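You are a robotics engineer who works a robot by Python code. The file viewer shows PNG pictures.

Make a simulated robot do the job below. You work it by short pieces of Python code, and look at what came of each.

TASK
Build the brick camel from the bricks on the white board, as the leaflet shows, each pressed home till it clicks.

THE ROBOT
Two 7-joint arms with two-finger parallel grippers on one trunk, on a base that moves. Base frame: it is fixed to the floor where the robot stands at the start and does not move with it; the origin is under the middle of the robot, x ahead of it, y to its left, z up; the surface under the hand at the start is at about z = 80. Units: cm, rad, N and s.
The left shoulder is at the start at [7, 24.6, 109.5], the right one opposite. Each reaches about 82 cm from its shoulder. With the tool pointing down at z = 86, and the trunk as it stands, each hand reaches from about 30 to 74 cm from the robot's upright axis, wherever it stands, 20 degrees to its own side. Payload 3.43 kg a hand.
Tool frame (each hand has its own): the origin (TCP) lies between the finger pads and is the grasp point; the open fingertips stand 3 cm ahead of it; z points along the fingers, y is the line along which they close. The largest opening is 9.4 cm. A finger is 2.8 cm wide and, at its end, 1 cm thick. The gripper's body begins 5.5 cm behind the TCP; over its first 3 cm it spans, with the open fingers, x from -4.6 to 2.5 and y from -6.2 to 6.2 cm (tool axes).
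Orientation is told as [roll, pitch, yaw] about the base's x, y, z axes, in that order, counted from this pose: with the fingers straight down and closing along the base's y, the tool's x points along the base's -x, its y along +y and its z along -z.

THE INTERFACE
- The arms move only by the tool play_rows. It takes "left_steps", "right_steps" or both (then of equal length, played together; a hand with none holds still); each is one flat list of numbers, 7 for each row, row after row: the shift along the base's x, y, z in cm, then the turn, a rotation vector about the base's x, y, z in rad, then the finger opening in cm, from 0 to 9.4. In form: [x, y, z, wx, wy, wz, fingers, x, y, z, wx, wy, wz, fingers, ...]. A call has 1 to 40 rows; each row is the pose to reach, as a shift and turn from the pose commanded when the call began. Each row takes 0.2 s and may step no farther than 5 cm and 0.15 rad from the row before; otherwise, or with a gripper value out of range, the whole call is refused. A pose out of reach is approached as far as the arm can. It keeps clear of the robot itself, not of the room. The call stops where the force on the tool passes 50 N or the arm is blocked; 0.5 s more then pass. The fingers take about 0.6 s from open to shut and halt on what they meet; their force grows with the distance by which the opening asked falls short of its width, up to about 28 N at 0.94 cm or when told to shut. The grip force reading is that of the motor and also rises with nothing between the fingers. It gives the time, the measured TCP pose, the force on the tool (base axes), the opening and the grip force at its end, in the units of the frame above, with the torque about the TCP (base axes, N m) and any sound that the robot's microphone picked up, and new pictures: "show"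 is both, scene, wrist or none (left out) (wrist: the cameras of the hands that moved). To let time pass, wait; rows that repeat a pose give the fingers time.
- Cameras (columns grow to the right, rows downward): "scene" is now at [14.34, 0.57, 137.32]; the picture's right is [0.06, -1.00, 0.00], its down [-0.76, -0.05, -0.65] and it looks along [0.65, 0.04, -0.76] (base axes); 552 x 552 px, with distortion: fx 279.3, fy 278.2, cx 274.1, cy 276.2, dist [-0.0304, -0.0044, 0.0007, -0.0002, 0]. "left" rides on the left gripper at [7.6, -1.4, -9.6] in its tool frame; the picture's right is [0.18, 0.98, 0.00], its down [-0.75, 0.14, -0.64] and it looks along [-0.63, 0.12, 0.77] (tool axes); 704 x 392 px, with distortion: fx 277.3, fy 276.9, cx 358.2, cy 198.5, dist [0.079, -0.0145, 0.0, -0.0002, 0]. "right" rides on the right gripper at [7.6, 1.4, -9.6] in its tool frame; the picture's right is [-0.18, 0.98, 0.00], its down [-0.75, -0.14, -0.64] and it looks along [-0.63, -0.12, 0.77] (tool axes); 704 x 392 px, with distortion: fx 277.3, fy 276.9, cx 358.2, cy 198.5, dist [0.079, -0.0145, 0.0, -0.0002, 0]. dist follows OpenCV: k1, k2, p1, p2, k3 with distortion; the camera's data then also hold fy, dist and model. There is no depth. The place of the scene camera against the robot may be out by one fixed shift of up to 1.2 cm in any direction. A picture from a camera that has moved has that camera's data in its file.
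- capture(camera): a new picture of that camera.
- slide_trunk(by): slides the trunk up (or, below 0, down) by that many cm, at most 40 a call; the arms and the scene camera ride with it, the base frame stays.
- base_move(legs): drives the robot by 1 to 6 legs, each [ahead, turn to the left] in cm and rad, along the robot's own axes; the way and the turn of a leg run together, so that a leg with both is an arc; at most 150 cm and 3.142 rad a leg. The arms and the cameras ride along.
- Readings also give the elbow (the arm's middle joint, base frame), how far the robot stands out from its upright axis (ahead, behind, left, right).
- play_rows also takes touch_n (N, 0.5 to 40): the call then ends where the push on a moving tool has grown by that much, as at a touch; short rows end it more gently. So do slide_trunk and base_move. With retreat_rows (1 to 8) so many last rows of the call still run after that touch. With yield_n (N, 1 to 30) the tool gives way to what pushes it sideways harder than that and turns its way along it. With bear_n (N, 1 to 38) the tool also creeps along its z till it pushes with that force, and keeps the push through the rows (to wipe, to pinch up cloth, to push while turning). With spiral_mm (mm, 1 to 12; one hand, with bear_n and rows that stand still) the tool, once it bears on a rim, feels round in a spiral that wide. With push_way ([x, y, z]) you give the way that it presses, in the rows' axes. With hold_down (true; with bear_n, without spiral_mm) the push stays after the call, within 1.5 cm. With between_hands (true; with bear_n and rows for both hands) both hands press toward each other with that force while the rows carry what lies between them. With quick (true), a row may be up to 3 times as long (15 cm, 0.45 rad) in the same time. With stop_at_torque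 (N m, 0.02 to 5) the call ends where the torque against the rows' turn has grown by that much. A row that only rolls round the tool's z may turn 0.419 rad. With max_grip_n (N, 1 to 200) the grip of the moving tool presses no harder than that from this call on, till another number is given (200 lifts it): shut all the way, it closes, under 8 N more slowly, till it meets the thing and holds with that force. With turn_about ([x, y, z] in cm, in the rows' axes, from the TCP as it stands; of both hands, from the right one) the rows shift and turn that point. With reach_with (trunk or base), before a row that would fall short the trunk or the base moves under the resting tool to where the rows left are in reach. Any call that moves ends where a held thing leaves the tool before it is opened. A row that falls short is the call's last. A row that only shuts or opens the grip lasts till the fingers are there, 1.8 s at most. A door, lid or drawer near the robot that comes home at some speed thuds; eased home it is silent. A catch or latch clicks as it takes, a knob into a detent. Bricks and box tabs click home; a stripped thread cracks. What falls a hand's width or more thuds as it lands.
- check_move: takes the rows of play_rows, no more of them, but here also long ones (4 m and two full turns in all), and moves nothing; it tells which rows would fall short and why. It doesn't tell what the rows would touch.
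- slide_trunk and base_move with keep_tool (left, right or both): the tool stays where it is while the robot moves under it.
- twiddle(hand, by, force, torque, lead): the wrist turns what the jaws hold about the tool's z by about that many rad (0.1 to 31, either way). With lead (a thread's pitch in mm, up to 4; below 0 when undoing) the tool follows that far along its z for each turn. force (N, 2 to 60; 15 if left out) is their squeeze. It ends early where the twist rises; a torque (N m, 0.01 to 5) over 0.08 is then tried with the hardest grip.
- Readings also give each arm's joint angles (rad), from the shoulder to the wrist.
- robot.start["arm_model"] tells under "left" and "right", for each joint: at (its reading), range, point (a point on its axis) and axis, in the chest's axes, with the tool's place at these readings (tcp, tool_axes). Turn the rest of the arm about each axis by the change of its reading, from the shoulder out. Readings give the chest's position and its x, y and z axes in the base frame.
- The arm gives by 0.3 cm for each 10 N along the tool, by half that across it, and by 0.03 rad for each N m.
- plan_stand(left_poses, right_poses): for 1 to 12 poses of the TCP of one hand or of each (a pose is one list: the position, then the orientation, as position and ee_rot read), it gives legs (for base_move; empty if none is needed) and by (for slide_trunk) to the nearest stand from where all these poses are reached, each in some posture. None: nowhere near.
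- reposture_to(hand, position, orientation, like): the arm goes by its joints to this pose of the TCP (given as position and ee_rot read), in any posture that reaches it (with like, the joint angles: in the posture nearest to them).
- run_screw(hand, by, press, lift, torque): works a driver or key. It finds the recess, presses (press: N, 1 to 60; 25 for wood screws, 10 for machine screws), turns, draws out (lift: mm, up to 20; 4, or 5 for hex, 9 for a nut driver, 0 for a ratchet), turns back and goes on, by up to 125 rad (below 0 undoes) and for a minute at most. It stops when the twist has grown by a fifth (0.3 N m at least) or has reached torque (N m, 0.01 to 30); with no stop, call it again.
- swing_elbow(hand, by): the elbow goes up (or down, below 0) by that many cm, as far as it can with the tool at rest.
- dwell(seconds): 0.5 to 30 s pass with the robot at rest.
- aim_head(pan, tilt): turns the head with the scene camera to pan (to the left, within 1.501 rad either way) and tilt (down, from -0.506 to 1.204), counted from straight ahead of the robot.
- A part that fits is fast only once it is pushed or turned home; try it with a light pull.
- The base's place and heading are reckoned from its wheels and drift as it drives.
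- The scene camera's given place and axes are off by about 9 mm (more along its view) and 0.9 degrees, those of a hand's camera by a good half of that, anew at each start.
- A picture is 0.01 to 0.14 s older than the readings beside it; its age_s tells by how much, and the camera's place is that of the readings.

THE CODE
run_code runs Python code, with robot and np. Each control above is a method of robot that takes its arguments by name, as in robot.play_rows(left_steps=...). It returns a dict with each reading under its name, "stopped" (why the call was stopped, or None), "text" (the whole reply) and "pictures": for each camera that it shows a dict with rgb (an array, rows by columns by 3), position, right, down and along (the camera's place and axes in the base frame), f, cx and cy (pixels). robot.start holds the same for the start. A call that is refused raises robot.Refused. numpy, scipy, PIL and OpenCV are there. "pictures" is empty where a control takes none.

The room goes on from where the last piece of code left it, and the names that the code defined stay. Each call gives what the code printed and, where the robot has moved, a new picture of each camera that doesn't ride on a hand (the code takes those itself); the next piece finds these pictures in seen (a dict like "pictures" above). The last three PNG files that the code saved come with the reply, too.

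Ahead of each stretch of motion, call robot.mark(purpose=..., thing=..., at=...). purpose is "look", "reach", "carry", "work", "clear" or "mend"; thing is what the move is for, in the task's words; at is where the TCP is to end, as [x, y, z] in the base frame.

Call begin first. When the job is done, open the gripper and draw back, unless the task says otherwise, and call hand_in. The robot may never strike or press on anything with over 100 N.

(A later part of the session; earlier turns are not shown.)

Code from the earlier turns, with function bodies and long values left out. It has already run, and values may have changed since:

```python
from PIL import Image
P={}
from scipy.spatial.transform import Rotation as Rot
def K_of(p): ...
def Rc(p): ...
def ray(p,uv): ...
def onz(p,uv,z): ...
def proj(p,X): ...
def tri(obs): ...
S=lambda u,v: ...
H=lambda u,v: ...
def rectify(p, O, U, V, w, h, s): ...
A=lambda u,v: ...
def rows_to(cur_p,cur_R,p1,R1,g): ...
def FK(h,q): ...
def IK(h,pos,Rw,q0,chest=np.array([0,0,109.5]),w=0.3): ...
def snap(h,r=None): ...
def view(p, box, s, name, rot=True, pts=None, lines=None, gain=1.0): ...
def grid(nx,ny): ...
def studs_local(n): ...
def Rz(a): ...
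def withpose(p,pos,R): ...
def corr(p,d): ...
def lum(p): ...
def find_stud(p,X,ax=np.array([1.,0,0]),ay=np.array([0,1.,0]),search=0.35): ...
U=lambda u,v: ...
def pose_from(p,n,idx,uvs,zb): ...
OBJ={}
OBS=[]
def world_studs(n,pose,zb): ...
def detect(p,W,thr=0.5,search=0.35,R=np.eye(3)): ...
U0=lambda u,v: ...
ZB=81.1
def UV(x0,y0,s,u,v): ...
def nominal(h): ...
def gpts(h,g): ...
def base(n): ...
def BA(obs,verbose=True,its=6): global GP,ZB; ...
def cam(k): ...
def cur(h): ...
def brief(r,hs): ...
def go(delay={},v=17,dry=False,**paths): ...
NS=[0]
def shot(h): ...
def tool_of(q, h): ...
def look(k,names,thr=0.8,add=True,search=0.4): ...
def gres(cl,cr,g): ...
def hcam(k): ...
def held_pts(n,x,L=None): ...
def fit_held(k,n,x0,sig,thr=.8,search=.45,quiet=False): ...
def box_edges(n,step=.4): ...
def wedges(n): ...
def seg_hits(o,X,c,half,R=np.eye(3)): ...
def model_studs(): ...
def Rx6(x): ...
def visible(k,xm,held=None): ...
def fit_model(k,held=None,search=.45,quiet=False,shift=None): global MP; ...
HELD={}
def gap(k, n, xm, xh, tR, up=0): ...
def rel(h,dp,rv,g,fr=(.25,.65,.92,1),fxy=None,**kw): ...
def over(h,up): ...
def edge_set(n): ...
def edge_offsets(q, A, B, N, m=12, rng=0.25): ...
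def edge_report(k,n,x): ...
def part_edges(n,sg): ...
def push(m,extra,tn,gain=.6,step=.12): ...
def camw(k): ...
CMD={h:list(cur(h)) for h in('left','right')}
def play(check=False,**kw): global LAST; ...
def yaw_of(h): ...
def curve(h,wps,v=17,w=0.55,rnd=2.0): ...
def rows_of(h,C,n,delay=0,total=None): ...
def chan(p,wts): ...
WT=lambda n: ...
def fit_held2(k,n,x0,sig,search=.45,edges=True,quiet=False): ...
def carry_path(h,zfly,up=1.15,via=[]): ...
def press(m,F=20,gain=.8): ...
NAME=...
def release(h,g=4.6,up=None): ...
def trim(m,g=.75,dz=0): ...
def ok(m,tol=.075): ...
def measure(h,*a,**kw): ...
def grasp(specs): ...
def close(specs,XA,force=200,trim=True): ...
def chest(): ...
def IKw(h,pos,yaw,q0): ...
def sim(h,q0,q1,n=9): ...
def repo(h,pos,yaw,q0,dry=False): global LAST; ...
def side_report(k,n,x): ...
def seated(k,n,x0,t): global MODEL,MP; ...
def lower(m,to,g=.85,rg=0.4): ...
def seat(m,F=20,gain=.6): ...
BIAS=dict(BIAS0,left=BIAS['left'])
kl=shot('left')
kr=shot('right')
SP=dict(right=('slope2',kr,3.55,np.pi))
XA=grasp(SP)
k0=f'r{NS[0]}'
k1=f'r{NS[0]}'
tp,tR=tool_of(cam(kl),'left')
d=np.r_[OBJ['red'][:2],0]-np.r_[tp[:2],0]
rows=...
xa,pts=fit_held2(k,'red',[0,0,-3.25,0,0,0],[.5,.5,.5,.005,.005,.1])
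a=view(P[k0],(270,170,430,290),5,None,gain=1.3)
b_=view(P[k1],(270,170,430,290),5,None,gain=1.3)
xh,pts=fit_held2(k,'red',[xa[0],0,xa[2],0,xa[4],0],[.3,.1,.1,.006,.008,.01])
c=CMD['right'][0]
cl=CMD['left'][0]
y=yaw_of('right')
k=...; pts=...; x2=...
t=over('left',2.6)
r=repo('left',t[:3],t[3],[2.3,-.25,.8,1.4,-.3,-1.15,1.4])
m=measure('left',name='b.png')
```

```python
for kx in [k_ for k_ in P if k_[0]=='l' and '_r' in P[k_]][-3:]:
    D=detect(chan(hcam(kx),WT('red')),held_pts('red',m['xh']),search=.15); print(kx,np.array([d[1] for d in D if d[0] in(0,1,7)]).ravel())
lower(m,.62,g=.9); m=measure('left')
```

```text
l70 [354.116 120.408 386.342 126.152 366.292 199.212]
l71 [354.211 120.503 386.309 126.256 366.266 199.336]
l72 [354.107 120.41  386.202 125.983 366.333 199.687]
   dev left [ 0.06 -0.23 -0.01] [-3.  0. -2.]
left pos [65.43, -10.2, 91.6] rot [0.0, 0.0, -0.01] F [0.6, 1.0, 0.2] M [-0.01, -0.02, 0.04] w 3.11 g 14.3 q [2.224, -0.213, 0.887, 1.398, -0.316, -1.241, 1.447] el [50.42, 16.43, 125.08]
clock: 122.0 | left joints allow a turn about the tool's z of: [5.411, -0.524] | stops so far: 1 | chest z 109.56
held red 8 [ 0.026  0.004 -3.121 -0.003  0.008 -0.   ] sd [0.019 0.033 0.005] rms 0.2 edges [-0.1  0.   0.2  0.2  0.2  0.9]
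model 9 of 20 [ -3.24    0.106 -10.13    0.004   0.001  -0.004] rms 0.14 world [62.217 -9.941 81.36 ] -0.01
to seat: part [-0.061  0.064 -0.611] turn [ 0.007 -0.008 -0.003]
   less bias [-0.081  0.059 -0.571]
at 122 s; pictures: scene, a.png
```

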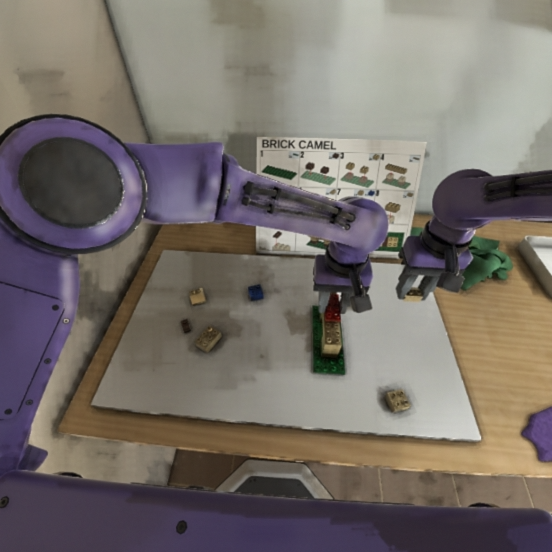

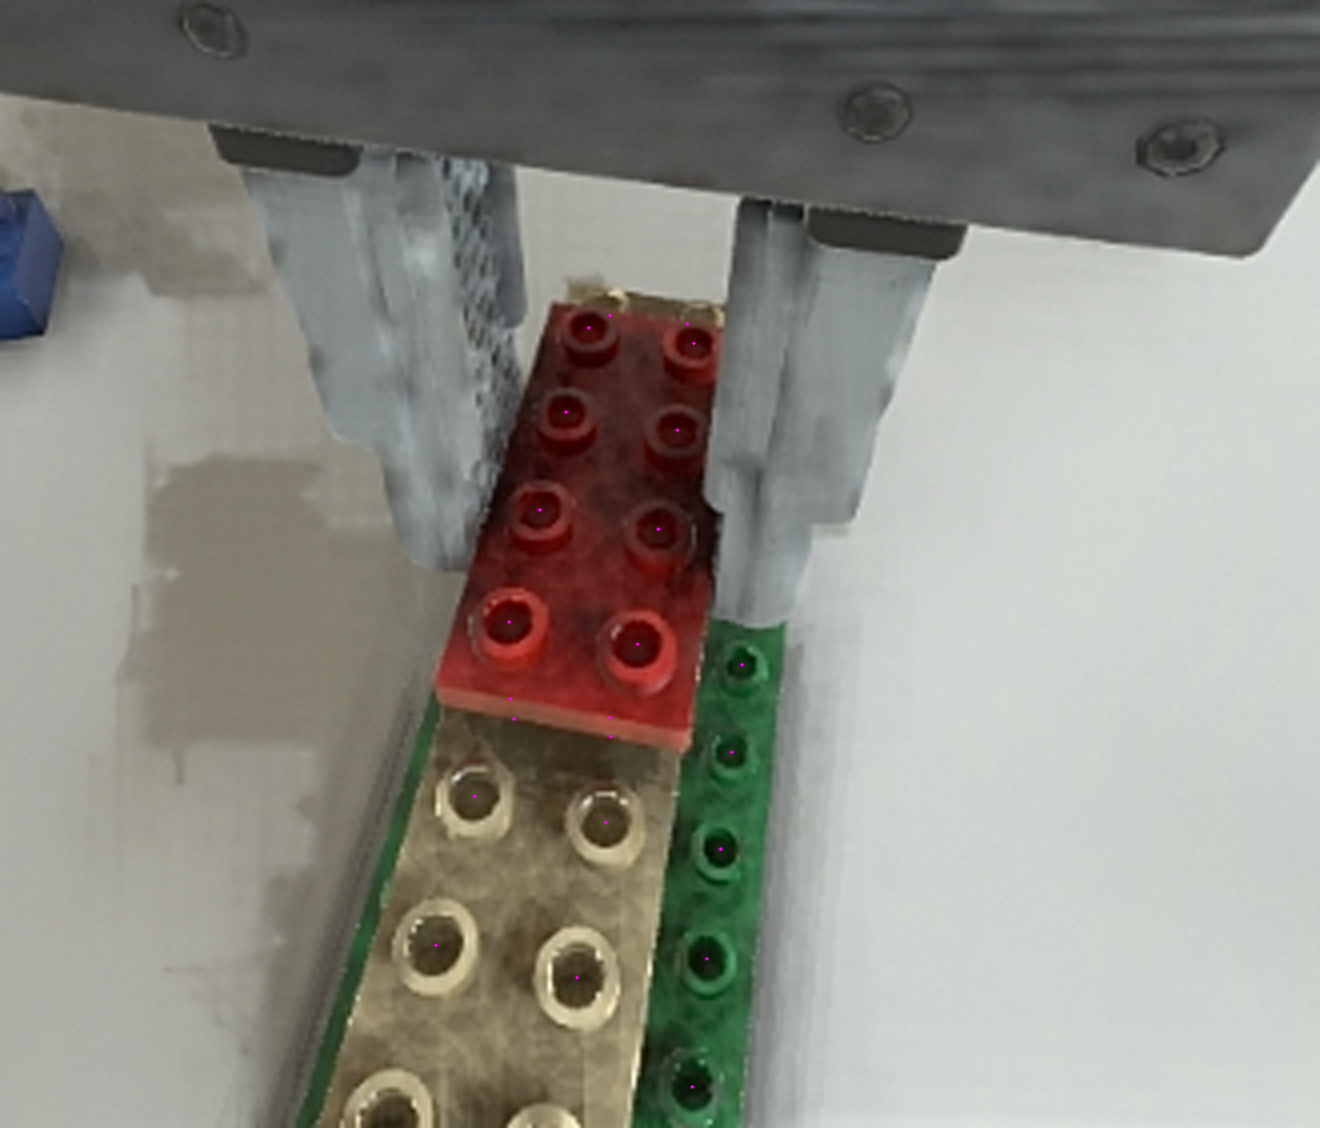

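```python
BIAS['left']=np.array([.04,.005,-.07]); HELD['left']=('red',np.array([.04,.005,-3.13,-.002,.003,-.001]))
rel('left',[-.08,.04,-.02],[0,0,0],1.5,fr=(.6,1),fxy=(.6,1)); m=measure('left',show=False)
if ok(m,.08):
    robot.mark(purpose='work',thing=NAME['red'],at=[float(a) for a in over('left',0)[:3]])
    rel('left',[m['e'][0]*.4,m['e'][1]*.4,m['e'][2]-.05],[0,0,0],1.5,fr=(.25,.6,1,1),fxy=(1,1,1,1)); m=measure('left',sig=[.3,.04,.2,.004,.02,.004])
```

```text
dev left [0.02 0.07 0.1 ] [-1. -2. -2.]
left pos [65.33, -9.92, 91.68] rot [0.001, -0.002, -0.01] F [0.5, 0.3, -0.2] M [0.02, -0.01, 0.0] w 3.11 g 13.9 q [2.229, -0.211, 0.887, 1.405, -0.316, -1.239, 1.449] el [50.26, 16.35, 125.28]
clock: 122.7 | left joints allow a turn about the tool's z of: [5.411, -0.524] | stops so far: 1 | chest z 109.56
held red 8 [ 0.027  0.004 -3.103 -0.002  0.004 -0.   ] sd [0.019 0.031 0.004] rms 0.11 edges [-0.1  0.1  0.1  0.2  0.7 -0.1]
model 9 of 20 [ -3.115   0.04  -10.251   0.004  -0.002  -0.002] rms 0.17 world [62.307 -9.925 81.34 ] -0.01
to seat: part [ 0.046  0.004 -0.741] turn [ 0.006 -0.006 -0.001]
   less bias [ 0.006 -0.001 -0.671]
   dev left [0.07 0.02 0.43] [-4. -3.  3.]
left pos [65.38, -9.95, 91.32] rot [-0.002, -0.004, -0.006] F [1.6, 0.7, 7.7] M [0.05, 0.02, 0.01] w 3.11 g 13.8 q [2.224, -0.216, 0.881, 1.403, -0.321, -1.229, 1.445] el [50.5, 16.28, 124.89]
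clock: 123.5 | left joints allow a turn about the tool's z of: [5.411, -0.524] | stops so far: 1 | chest z 109.51
held red 8 [ 0.015  0.001 -3.091 -0.003  0.009  0.   ] sd [0.023 0.037 0.005] rms 0.13 edges [-0.1  0.   0.   0.1 -0.   1.1]
model 9 of 20 [-3.16   0.045 -9.934  0.004  0.002 -0.003] rms 0.11 world [62.234 -9.857 81.322] -0.009
to seat: part [ 0.042  0.011 -0.45 ] turn [ 0.007 -0.007 -0.003]
   less bias [ 0.002  0.006 -0.38 ]
at 124 s; pictures: scene, a.png
```

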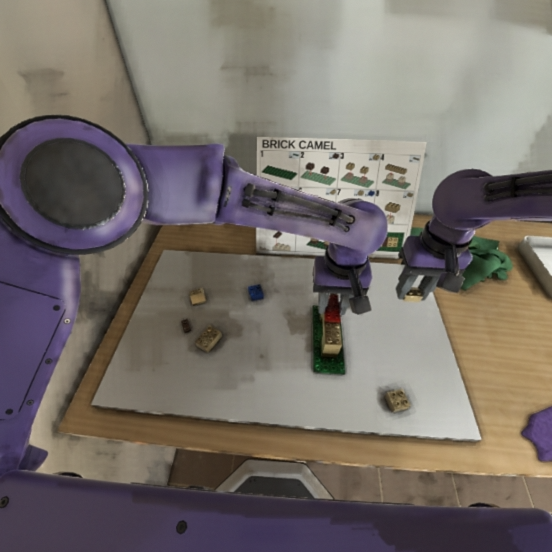

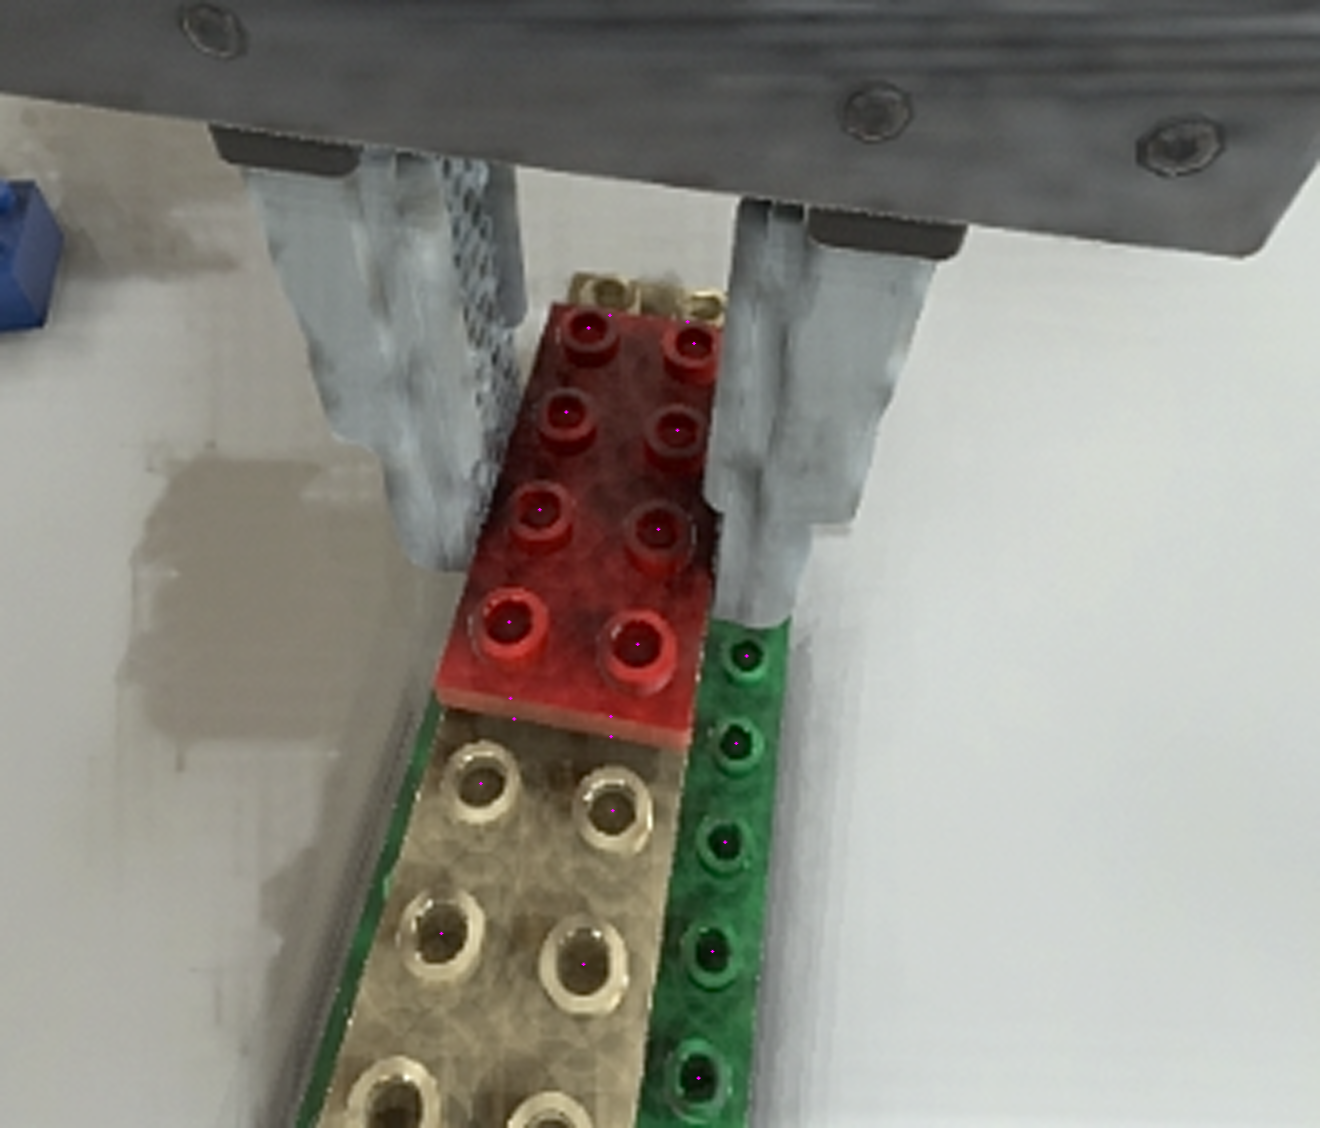

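```python
rows=[]
for z in (0,.2,.4,.6,.8,1.0,1.0): rows+=[0,0,-z,0,0,0,1.5]
r=play(left_steps=rows,max_grip_n=22); m=measure('left',sig=[.3,.04,.3,.01,.03,.004])
```

```text
dev left [ 0.03 -0.07  1.12] [-4. -5.  3.]
left pos [65.34, -10.04, 91.01] rot [-0.002, -0.006, -0.006] F [1.7, -2.6, 24.7] M [-0.02, 0.01, -0.06] w 3.1 g 22.3 q [2.218, -0.22, 0.873, 1.401, -0.323, -1.22, 1.44] el [50.75, 16.38, 124.61]
clock: 125.0 | left joints allow a turn about the tool's z of: [5.411, -0.524] | stops so far: 1 | chest z 109.44
held red 8 [ 0.053  0.    -3.06  -0.003 -0.021 -0.001] sd [0.029 0.048 0.009] rms 0.41 edges [ 0.2  0.3 -0.  -0.1 -0.8 -0.8]
model 9 of 20 [-3.181  0.04  -9.598  0.004  0.007 -0.003] rms 0.09 world [62.319 -9.926 81.412] -0.01
to seat: part [ 0.008  0.008 -0.159] turn [ 0.007  0.028 -0.002]
   less bias [-0.032  0.003 -0.089]
at 125 s; pictures: scene, a.png
```

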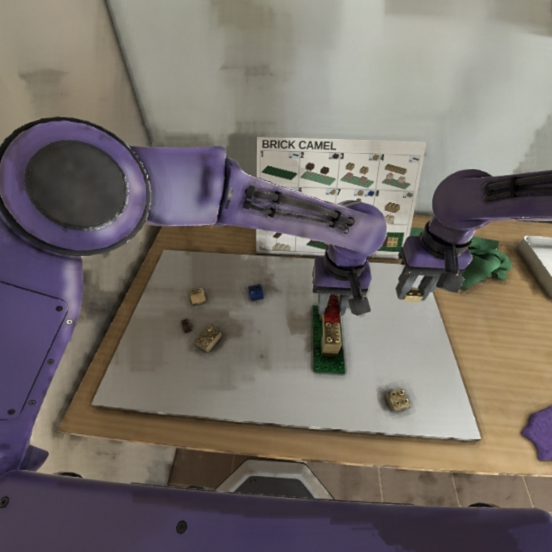

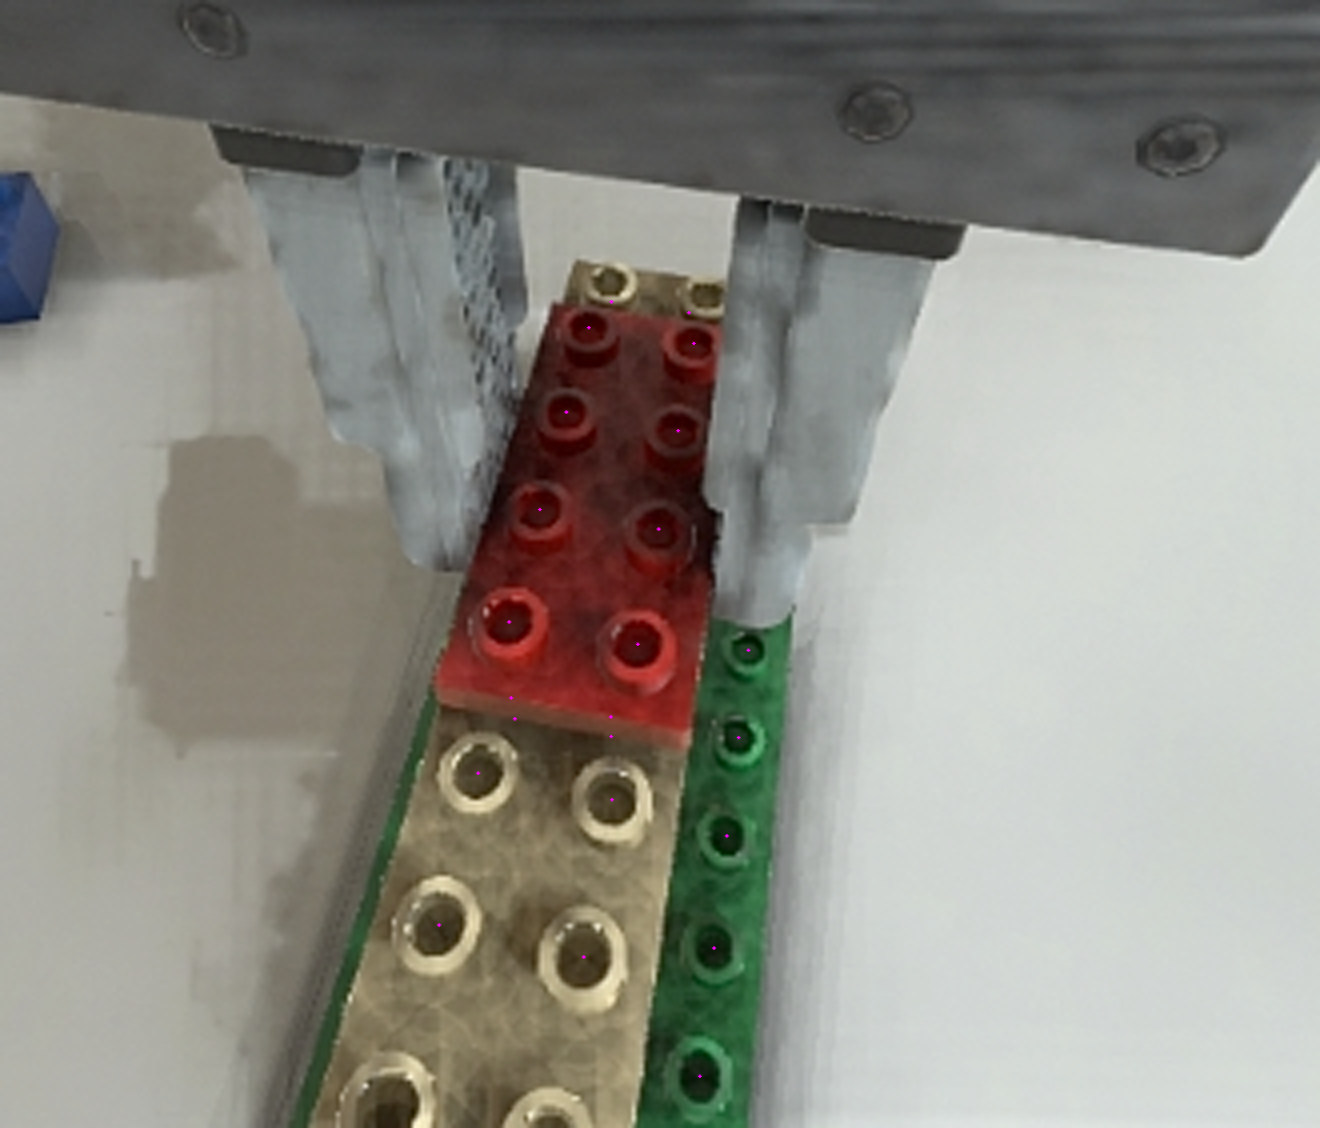

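```python
r=play(left_steps=[0,0,-.18,0,0,0,1.5, 0,0,-.35,0,0,0,1.5, 0,0,-.35,0,0,0,1.5]); m=measure('left',sig=[.3,.04,.3,.01,.03,.004],edges=False)
```

```text
dev left [ 0.03 -0.07  1.45] [-4. -5.  3.]
left pos [65.34, -10.04, 90.99] rot [-0.002, -0.006, -0.006] F [-0.2, -0.9, 29.4] M [0.09, 0.13, 0.02] w 3.1 g 21.8 q [2.215, -0.223, 0.873, 1.395, -0.321, -1.223, 1.44] el [50.35, 16.27, 124.43]
clock: 125.7 | left joints allow a turn about the tool's z of: [5.411, -0.524] | heard: click | stops so far: 1 | chest z 109.62
held red 8 [ 0.037  0.005 -3.099  0.     0.004 -0.001] sd [0.048 0.067 0.009] rms 0.11 edges []
model 10 of 21 [-3.187  0.042 -9.531  0.004  0.006 -0.003] rms 0.13 world [62.313 -9.917 81.466] -0.011
to seat: part [ 0.014  0.002 -0.05 ] turn [ 0.004  0.002 -0.002]
   less bias [-0.026 -0.003  0.02 ]
at 126 s; pictures: scene, a.png
```

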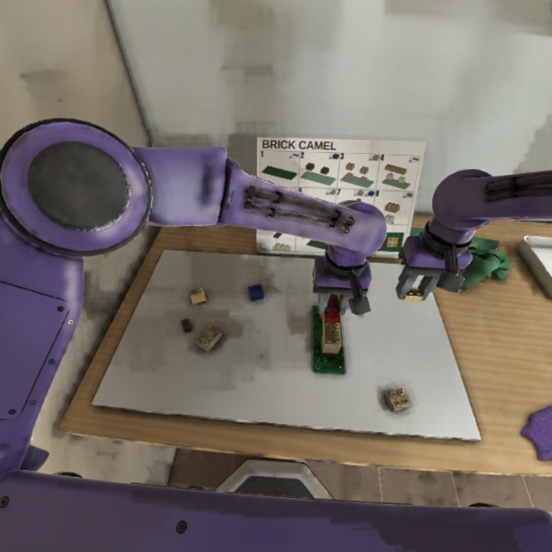

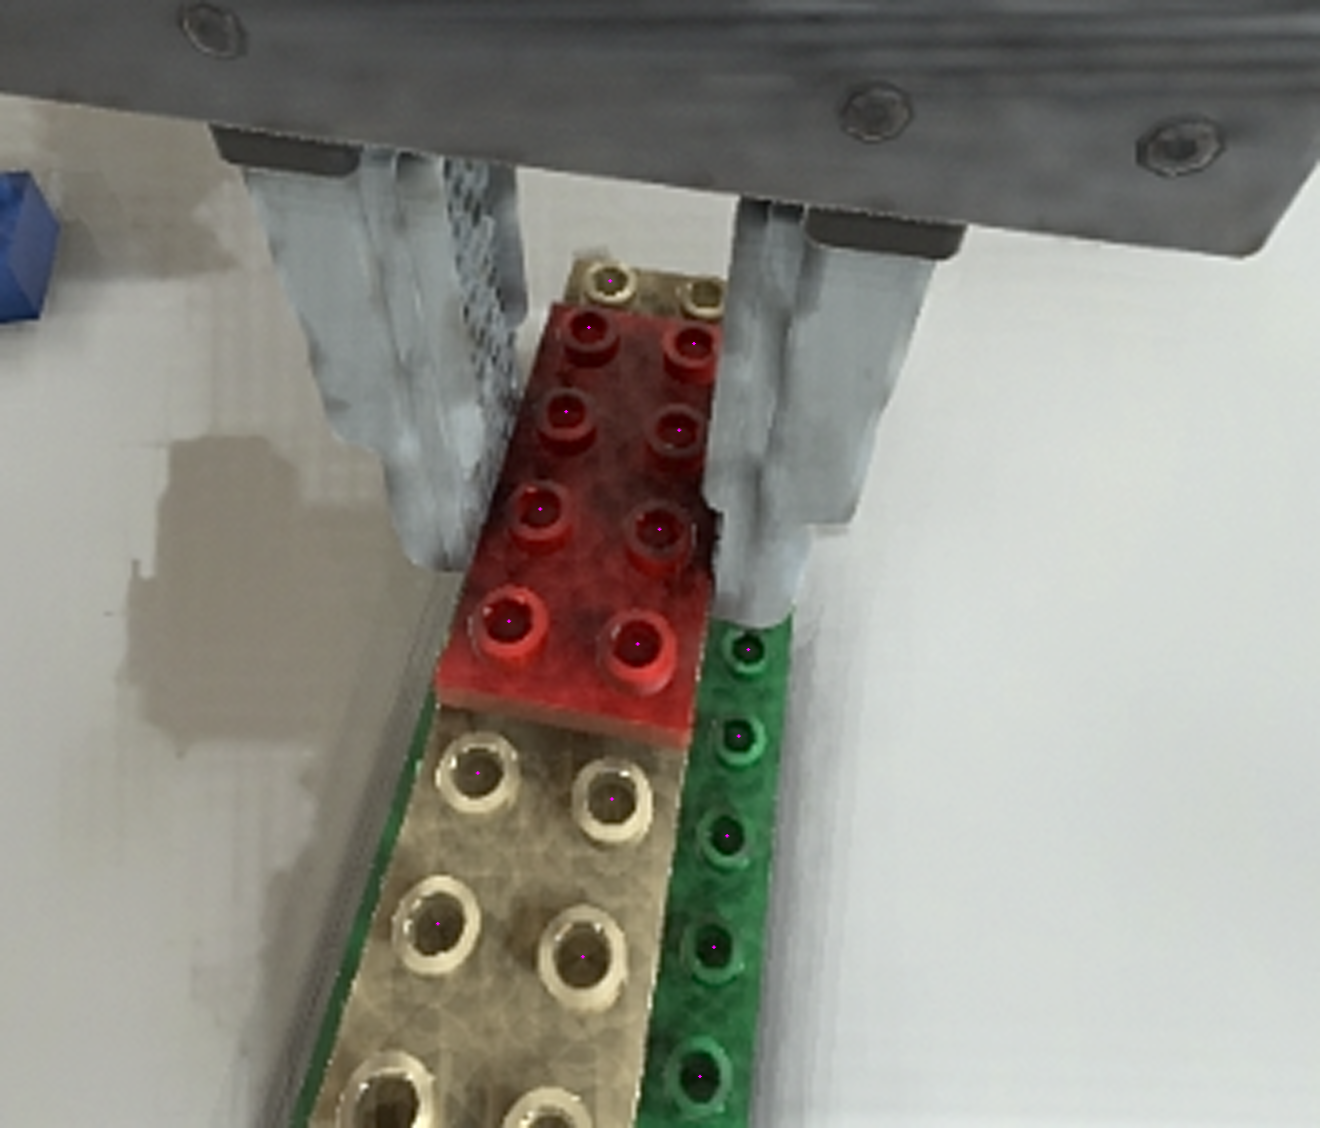

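```python
HELD['left']=('red',m['xh'])
release('left',g=4.8)
c=CMD['left'][0]; b=OBJ['slope1']
go(left=[[c[0],c[1],94.3,yaw_of('left'),4.8]])
repo('left',[b[0],b[1],90],b[2],[2.55,0,.15,1.7,.1,-.95,.85],dry=True)
```

```text
dev left [-0.07  0.01  0.07] [-4. -5.  3.]
left pos [65.24, -9.96, 91.14] rot [-0.002, -0.006, -0.006] F [-0.4, 0.2, -0.6] M [0.0, -0.03, 0.02] w 4.8 g 0.0 q [2.231, -0.222, 0.874, 1.41, -0.316, -1.216, 1.442] el [50.23, 15.98, 124.77]
clock: 126.7 | left joints allow a turn about the tool's z of: [5.411, -0.524] | stops so far: 1 | chest z 109.45
held red 8 [ 0.138  0.021 -3.181 -0.    -0.015 -0.003] sd [0.025 0.044 0.009] rms 0.38 edges [ 0.1  0.1 -0.   0.3 -1.1 -1. ]
model 10 of 20 [-3.084  0.061 -9.712  0.004  0.004 -0.002] rms 0.2 world [62.223 -9.829 81.399] -0.009
seat check [ 0.006  0.008 -0.145]
   dev left [-0.09  0.05  0.09] [-1.  5.  1.]
left pos [65.21, -9.92, 94.39] rot [-0.001, 0.005, -0.007] F [-0.5, 0.2, -0.5] M [0.02, 0.02, 0.0] w 4.8 g 0.1 q [2.269, -0.187, 0.92, 1.398, -0.271, -1.312, 1.463] el [49.79, 17.04, 125.81]
clock: 127.8 | left joints allow a turn about the tool's z of: [5.411, -0.524] | stops so far: 1 | chest z 109.27
aim [ 2.538  0.027  0.13   1.798  0.089 -0.875  0.833] 0.0 [ 46.02   25.078 131.448]
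   [65.3 -9.9 94.3] [-0. -0. -1.] elbow [ 49.8  17.  125.9]
   [66.7 -6.5 93.1] [-0.01  0.02 -1.  ] elbow [ 49.5  17.9 126.6]
   [67.9 -2.9 92.1] [-0.02  0.03 -1.  ] elbow [ 49.2  18.9 127.4]
   [68.9  0.8 91.4] [-0.03  0.04 -1.  ] elbow [ 48.9  19.9 128.1]
   [69.8  4.7 90.8] [-0.03  0.04 -1.  ] elbow [ 48.4  20.9 128.8]
   [70.4  8.7 90.5] [-0.03  0.03 -1.  ] elbow [ 47.9  21.9 129.5]
   [70.8 12.7 90.2] [-0.03  0.02 -1.  ] elbow [ 47.3  23.  130.2]
   [70.8 16.7 90.1] [-0.02  0.01 -1.  ] elbow [ 46.7  24.  130.8]
   [70.6 20.7 90. ] [-0.  0. -1.] elbow [ 46.   25.1 131.4]
at 128 s; pictures: scene
```

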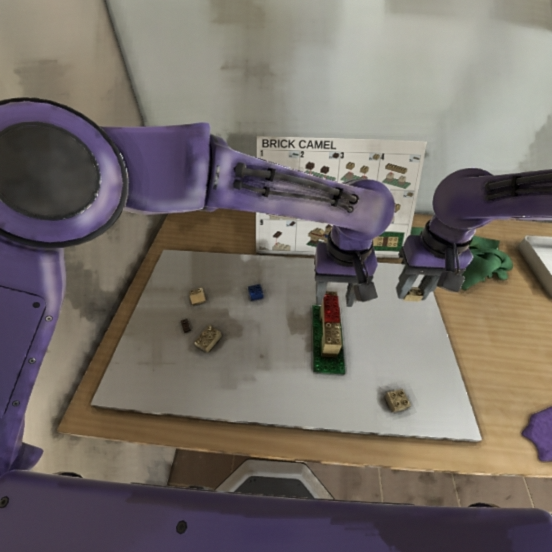

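```python
robot.mark(purpose='reach',thing=NAME['slope1'],at=[b[0],b[1],ZB+3.55])
r=repo('left',[b[0],b[1],91],b[2],[2.55,0,.15,1.75,.1,-.9,.83])
kl=shot('left'); pl=look(kl,['slope1','red'][:1]); view(P[kl],(0,0,704,392),2,'b.png',pts=pl)
MP=np.array([62.15,-9.8,-.009]); HELD['right']=('slope2',np.array([.05,-.01,-3.47,0,.003,-np.pi]))
robot.mark(purpose='carry',thing=NAME['slope2'],at=[float(a) for a in over('right',0)[:3]])
t=over('right',1.3); print(t)
go(right=[[t[0],t[1],95.3,t[3],1.5],t])
BIAS['right']=np.array([.02,-.01,-.03])
m=measure('right',sig=[.3,.04,.04,.004,.006,.004])
print(P[m['k']]['_mres'][0],P[m['k']]['_mres'][1].round(1).tolist())
```

```text
aim [ 2.561  0.025  0.129  1.798  0.107 -0.901  0.833] 0.0 [ 45.502  25.012 131.88 ]
left pos [70.57, 20.74, 91.02] rot [0.0, 0.003, 0.409] F [0.3, -0.1, 0.6] M [0.06, -0.02, 0.01] w 4.8 g 0.1 q [2.555, 0.01, 0.117, 1.792, 0.133, -0.897, 0.808] el [45.53, 24.91, 131.82]
clock: 129.7 | stops so far: 1 | chest z 109.3
[56.0, 27.2, 30.9, 43.4]
slope1 2 [70.674 20.639  0.414] rms 0.01
[np.float64(66.89989762508353), np.float64(-9.832749827874606), np.float64(93.27512750611704), np.float64(-0.009), 1.5]
   dev right [ 0.1  -0.08 -0.02] [ 1. -2.  1.]
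right pos [67.0, -9.91, 93.26] rot [0.001, -0.002, -0.008] F [-0.3, -0.5, 0.6] M [-0.02, 0.03, -0.02] w 3.08 g 28.1 q [2.55, 0.117, 0.503, 1.85, -0.216, -1.004, 0.984] el [45.37, -26.54, 132.16]
clock: 131.6 | right joints allow a turn about the tool's z of: [1.92, -5.411] | stops so far: 1 | chest z 109.61
held slope2 2 [ 0.018 -0.005 -3.459 -0.     0.01  -3.141] sd [0.023 0.038 0.005] rms 0.2 edges [-0.1 -0.1 -0.   0.1]
model 14 of 26 [ -4.818  -0.119 -11.909  -0.001   0.001  -0.002] rms 0.15 world [62.083 -9.907 81.439] -0.011
to seat: part [-0.028 -0.108 -1.415] turn [-0.001 -0.009 -0.002]
   less bias [-0.048 -0.098 -1.385]
[19 23 27 31 35 39 58 59 60 61 72 73 74 75] [[0.0, -0.4], [0.0, 0.4], [0.1, -0.1], [-0.2, 0.1], [-0.2, 0.0], [0.1, 0.0], [-0.1, 0.0], [0.1, -0.1], [-0.1, 0.1], [-0.1, 0.3], [0.0, -0.2], [-0.0, -0.2], [0.1, -0.0], [0.1, 0.0]]
at 132 s; pictures: scene, b.png, a.png
```

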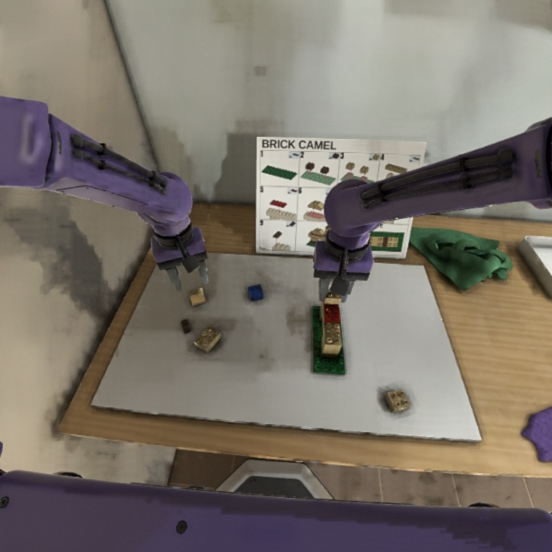

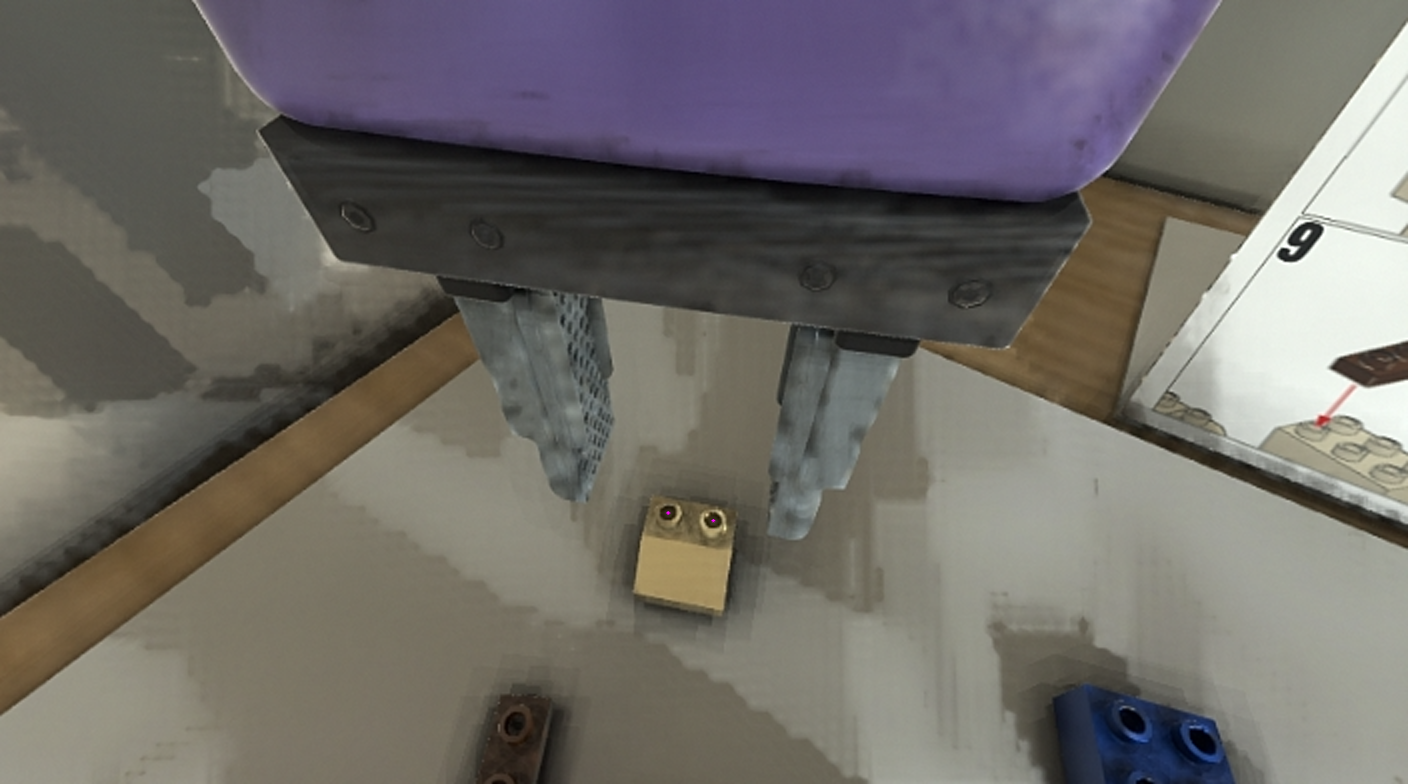

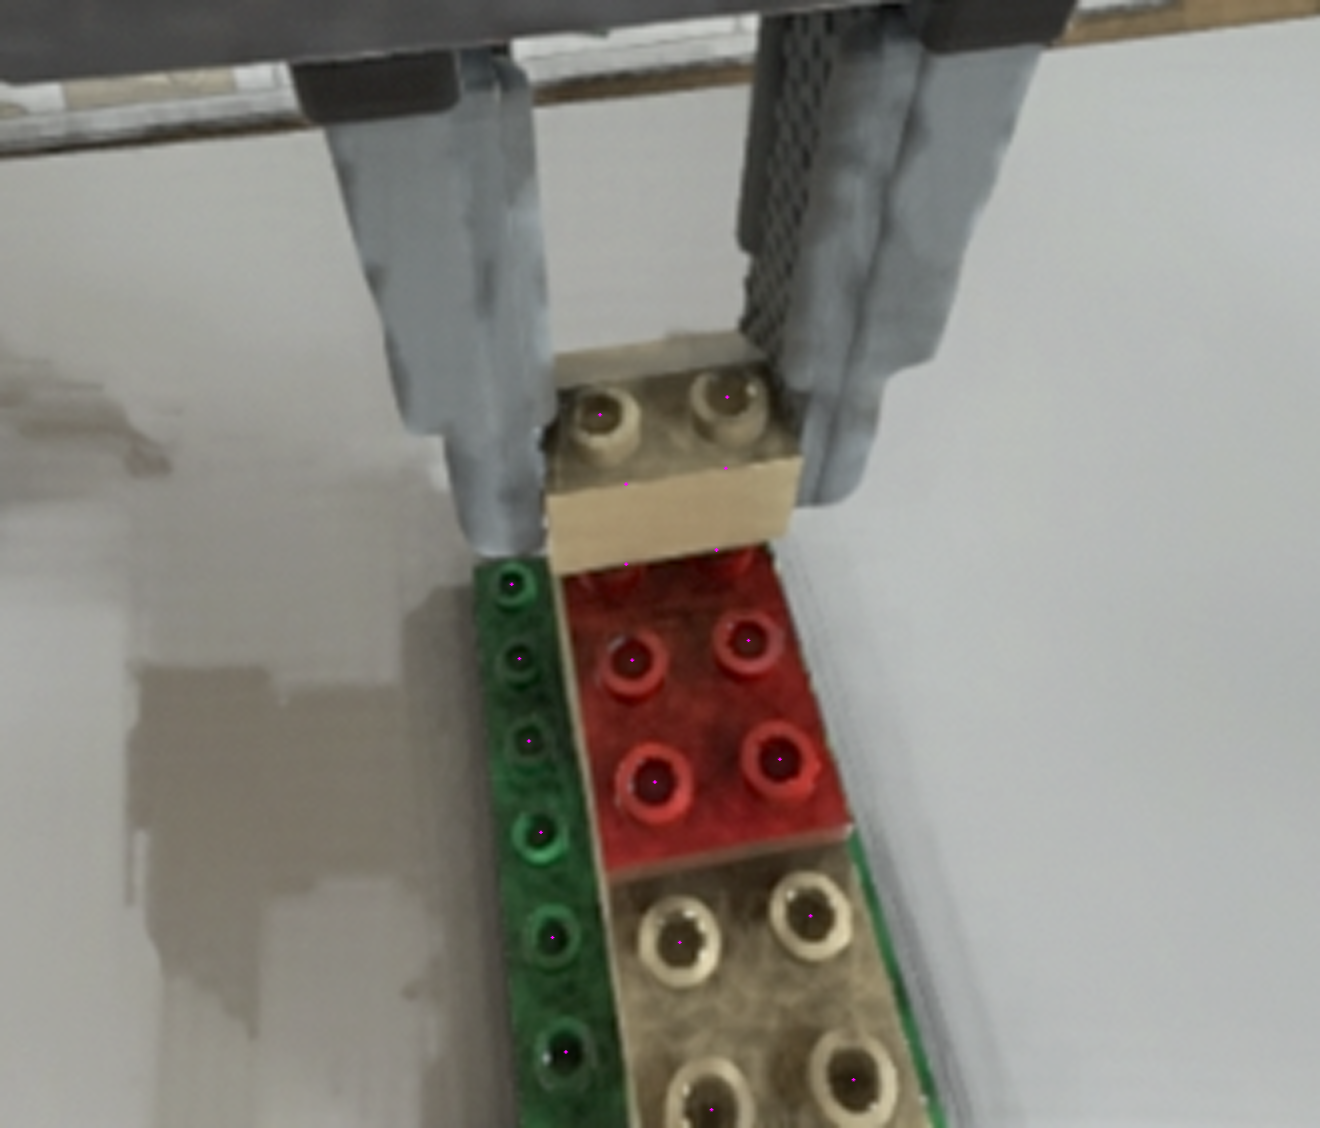

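```python
sg=[.3,.04,.04,.004,.006,.004]
lower(m,.6,g=.8); m=measure('right',sig=sg,show=False)
if not ok(m,.075):
    trim(m,g=.7,dz=-.03); m=measure('right',sig=sg,show=False)
if ok(m,.075):
    r=press(m,F=19,gain=.5); m=measure('right',sig=[.3,.04,.1,.004,.01,.004])
```

```text
dev right [ 0.01 -0.14  0.1 ] [1. 4. 1.]
right pos [66.89, -10.07, 92.59] rot [0.001, 0.0, -0.008] F [-0.5, -0.2, -0.2] M [-0.02, 0.0, 0.0] w 3.08 g 28.2 q [2.541, 0.112, 0.496, 1.861, -0.229, -0.977, 0.981] el [45.75, -26.29, 132.26]
clock: 132.6 | right joints allow a turn about the tool's z of: [1.92, -5.411] | stops so far: 1 | chest z 109.61
held slope2 2 [ 0.019 -0.006 -3.459  0.     0.009 -3.142] sd [0.023 0.038 0.005] rms 0.2 edges [-0.1 -0.1  0.1  0. ]
model 11 of 25 [ -4.643  -0.02  -11.067  -0.003  -0.001  -0.001] rms 0.11 world [62.106 -9.839 81.619] -0.009
to seat: part [ 0.134  0.002 -0.565] turn [-0.003 -0.01   0.   ]
   less bias [ 0.114  0.012 -0.535]
   dev right [-0.13 -0.07  0.02] [1. 3. 1.]
right pos [66.83, -10.03, 92.5] rot [0.001, 0.0, -0.008] F [0.6, -0.4, -0.4] M [-0.03, -0.02, 0.0] w 3.08 g 28.1 q [2.538, 0.11, 0.494, 1.859, -0.23, -0.974, 0.981] el [45.79, -26.12, 131.8]
clock: 133.2 | right joints allow a turn about the tool's z of: [1.92, -5.411] | stops so far: 1 | chest z 109.61
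held slope2 2 [ 0.02  -0.007 -3.46   0.     0.009 -3.142] sd [0.023 0.038 0.005] rms 0.2 edges [-0.1 -0.1  0.   0. ]
model 13 of 25 [ -4.677  -0.042 -10.971  -0.      0.001  -0.   ] rms 0.16 world [62.087 -9.857 81.61 ] -0.009
to seat: part [ 0.109 -0.037 -0.474] turn [-0.    -0.009  0.   ]
   less bias [ 0.089 -0.027 -0.444]
at 133 s; pictures: scene
```

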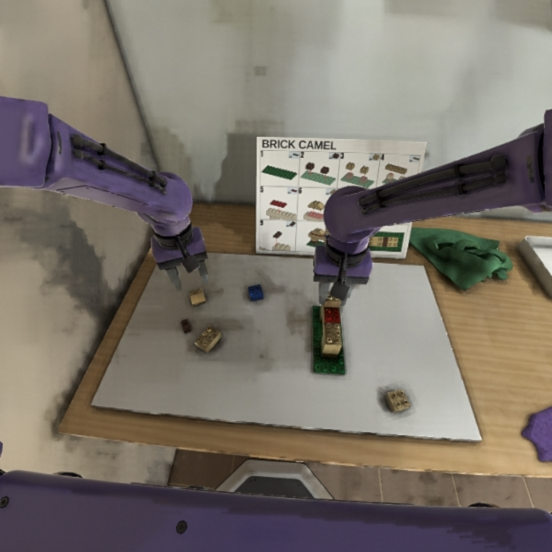

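```python
rel('right',[.06,-.01,.02],[0,0,0],1.5,fr=(1,),fxy=(1,)); m=measure('right',sig=sg,show=False)
if ok(m,.075):
    r=press(m,F=19,gain=.3); m=measure('right',sig=[.3,.04,.1,.004,.01,.004])
```

```text
dev right [ 0.06 -0.03 -0.17] [0. 2. 0.]
right pos [67.05, -10.02, 92.34] rot [0.001, 0.0, -0.008] F [-0.9, -0.3, 0.0] M [-0.02, 0.02, -0.05] w 3.08 g 27.8 q [2.534, 0.11, 0.494, 1.854, -0.23, -0.976, 0.979] el [45.72, -26.37, 131.8]
clock: 133.7 | right joints allow a turn about the tool's z of: [1.92, -5.411] | stops so far: 1 | chest z 109.61
held slope2 2 [ 0.019 -0.007 -3.46   0.     0.01  -3.142] sd [0.023 0.038 0.005] rms 0.22 edges [-0.1 -0.1  0.1  0. ]
model 12 of 25 [ -4.768  -0.054 -10.957  -0.002  -0.001  -0.001] rms 0.15 world [62.108 -9.877 81.349] -0.009
to seat: part [ 0.005 -0.04  -0.451] turn [-0.002 -0.011 -0.001]
   less bias [-0.015 -0.03  -0.421]
   dev right [ 0.16 -0.05  0.69] [ 2. -1. -3.]
right pos [67.16, -10.05, 91.88] rot [0.003, -0.003, -0.011] F [2.0, -1.6, 16.5] M [-0.08, 0.18, -0.01] w 3.08 g 28.1 q [2.522, 0.101, 0.489, 1.852, -0.237, -0.958, 0.976] el [46.08, -26.17, 131.68]
clock: 135.1 | right joints allow a turn about the tool's z of: [1.745, -5.411] | heard: click | stops so far: 1 | chest z 109.62
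held slope2 2 [ 0.025 -0.005 -3.459  0.     0.009 -3.142] sd [0.04  0.073 0.006] rms 0.15 edges [-0.  -0.1 -0.   0. ]
model 13 of 25 [ -4.815  -0.002 -10.442   0.      0.003  -0.001] rms 0.13 world [62.069 -9.84  81.39 ] -0.011
to seat: part [-0.02  -0.006  0.042] turn [ 0.    -0.006 -0.001]
   less bias [-0.04   0.004  0.072]
at 135 s; pictures: scene, a.png
```

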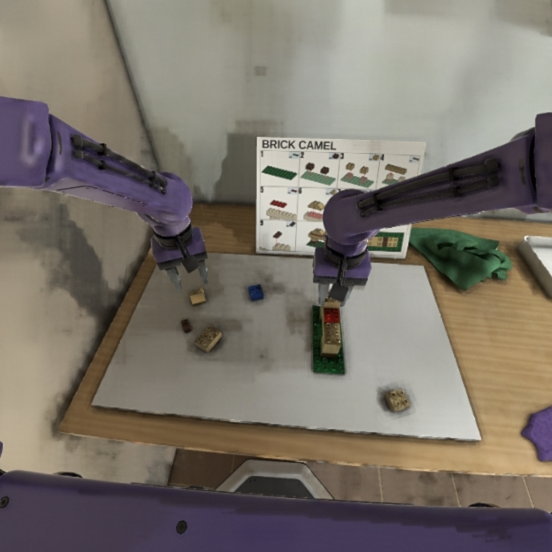

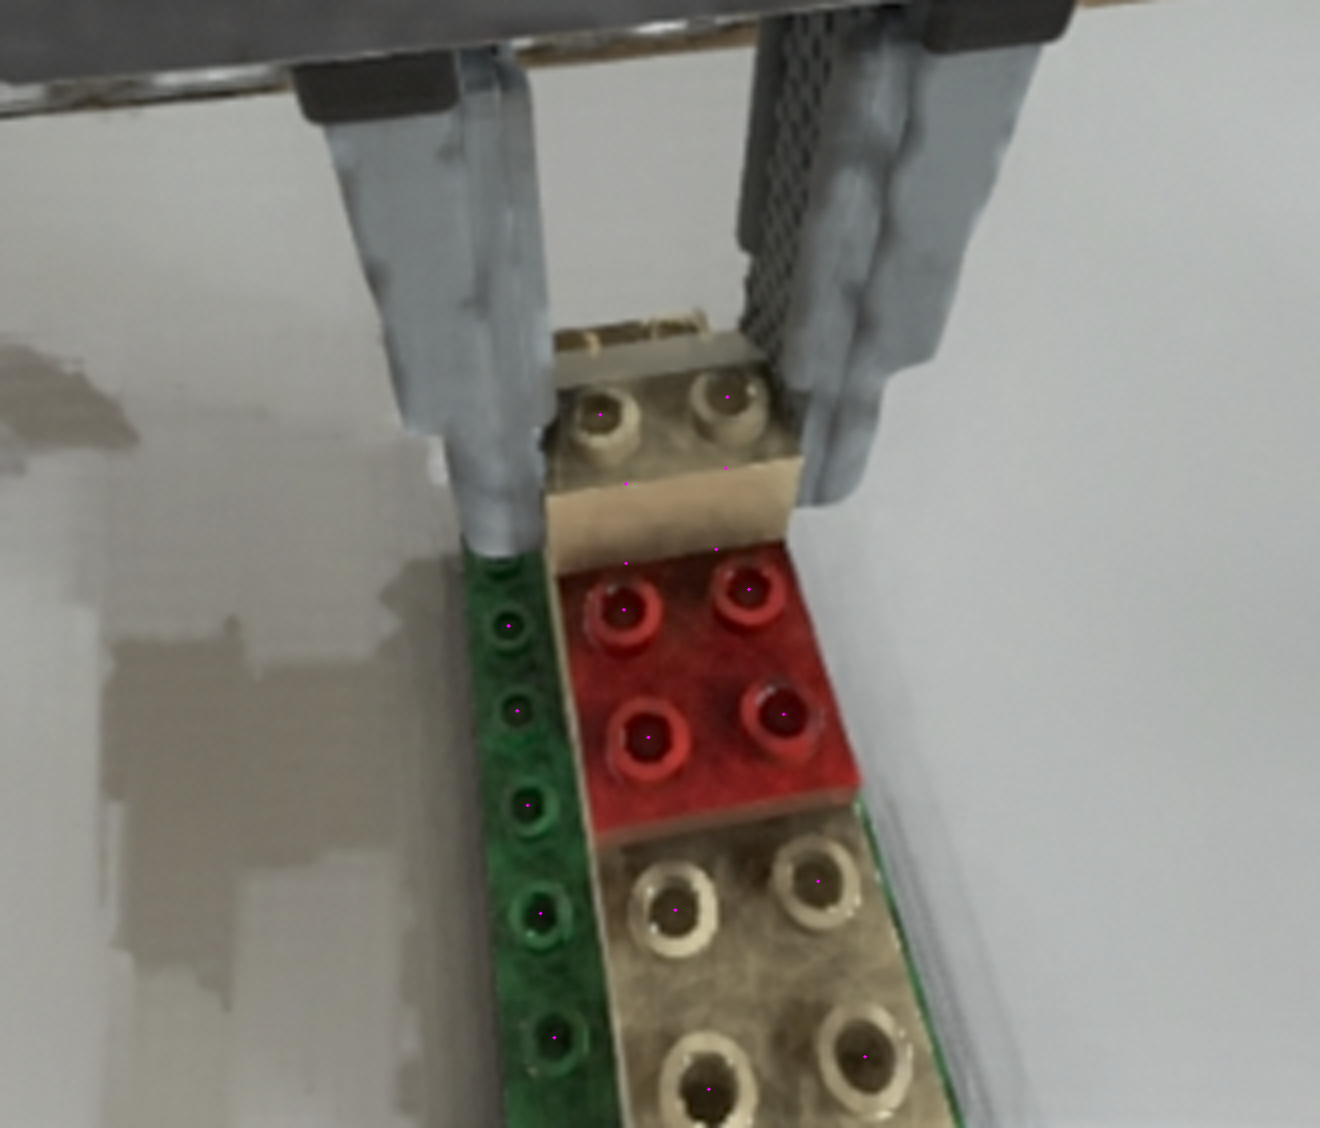

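```python
HELD['right']=('slope2',m['xh']); release('right',g=4.8)
BA(OBS,verbose=False); b=OBJ['slope1']; print(b,OBJ['tanR'])
robot.mark(purpose='reach',thing=NAME['slope1'],at=[b[0],b[1],ZB+3.55])
r=go(left=[[b[0],b[1],ZB+3.55,b[2],4.8]],v=12); print(r['stands out'])
k0=shot('left'); pl=look(k0,['slope1','blue']); BA(OBS,verbose=False); tp,tR=tool_of(cam(k0),'left'); print('slope by BA',tR.inv().apply(np.r_[OBJ['slope1'][:2],ZB]-tp),tR.as_rotvec())
view(P[k0],(0,0,704,392),2,'a.png',pts=pl)
t=OBJ['tanR']; row=[*(np.array([t[0],t[1],85])-CMD['right'][0]),0,0,float(t[2]),5]
print(robot.check_move(right_steps=[float(a) for a in row])['text'])
for up in (0,8,11):
    print(up,[IK('right',np.array([t[0]-20.27,t[1],z]),Rot.from_euler('z',t[2]),np.array([2.6,.4,.2,2.4,-.5,-.6,.7]),chest=np.array([0,0,109.5+up]))[:2] for z in (85,89)])
```

```text
dev right [-0.16  0.11 -0.12] [ 0. -1. -1.]
right pos [66.84, -9.89, 91.84] rot [0.001, -0.003, -0.009] F [-0.4, 0.1, 0.1] M [-0.01, -0.01, 0.03] w 4.76 g 0.1 q [2.529, 0.101, 0.489, 1.861, -0.236, -0.955, 0.976] el [45.94, -25.83, 131.5]
clock: 136.0 | right joints allow a turn about the tool's z of: [1.92, -5.411] | stops so far: 1 | chest z 109.56
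held slope2 2 [ 0.104 -0.015 -3.403  0.     0.01  -3.138] sd [0.053 0.1   0.007] rms 0.13 edges [ 0. -0. -0. -0.]
model 13 of 25 [ -4.72   -0.003 -10.404   0.001   0.003  -0.002] rms 0.16 world [62.025 -9.901 81.58 ] -0.012
seat check [-0.001 -0.007  0.022]
[70.617 20.721  0.412] [ 49.36  -21.999   0.274]
   dev left [ 0.19 -0.1   0.05] [-1.  4. -3.]
left pos [70.81, 20.62, 85.06] rot [0.001, 0.004, 0.409] F [0.4, 0.0, 0.1] M [-0.03, -0.01, 0.01] w 4.8 g 0.1 q [2.407, -0.014, 0.106, 1.772, 0.093, -0.749, 0.768] el [48.65, 24.17, 129.25]
clock: 137.6 | left joints allow a turn about the tool's z of: [4.712, -1.571] | stops so far: 1 | chest z 109.57
[56.0, 27.2, 30.9, 32.5]
slope1 2 [70.698 20.589  0.413] rms 0.01
blue 2 [72.847  6.798  0.348] rms 0.01
slope by BA [-0.067  0.126 -3.596] [0.001 0.005 0.409]
right hand would fall short: row 1 (row 1: joint 4 at its end (1 is at the shoulder); short by 2.9 cm and 0.035 rad; the last pose is in reach with the trunk moved by 10.0 cm; with reach_with the robot looks for a place from which the rows are in reach)
0 [(array([ 2.027,  1.189,  0.871,  2.463, -1.173, -1.544,  1.396]), np.float64(3.184652573736302)), (array([ 2.182,  1.19 ,  0.886,  2.463, -0.969, -1.636,  1.395]), np.float64(3.6905261969086505))]
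8 [(array([ 2.039,  1.042,  0.54 ,  2.463, -1.594, -1.188,  1.451]), np.float64(0.5610136197103457)), (array([ 1.908,  1.183,  0.829,  2.463, -1.382, -1.447,  1.411]), np.float64(2.129912232402668))]
11 [(array([ 2.308, -0.185,  0.06 ,  2.426, -0.594,  0.176,  0.404]), np.float64(0.000100059155922341)), (array([ 1.913,  1.143,  0.707,  2.463, -1.538, -1.331,  1.434]), np.float64(0.9988655119544261))]
at 138 s; pictures: scene, a.png
```

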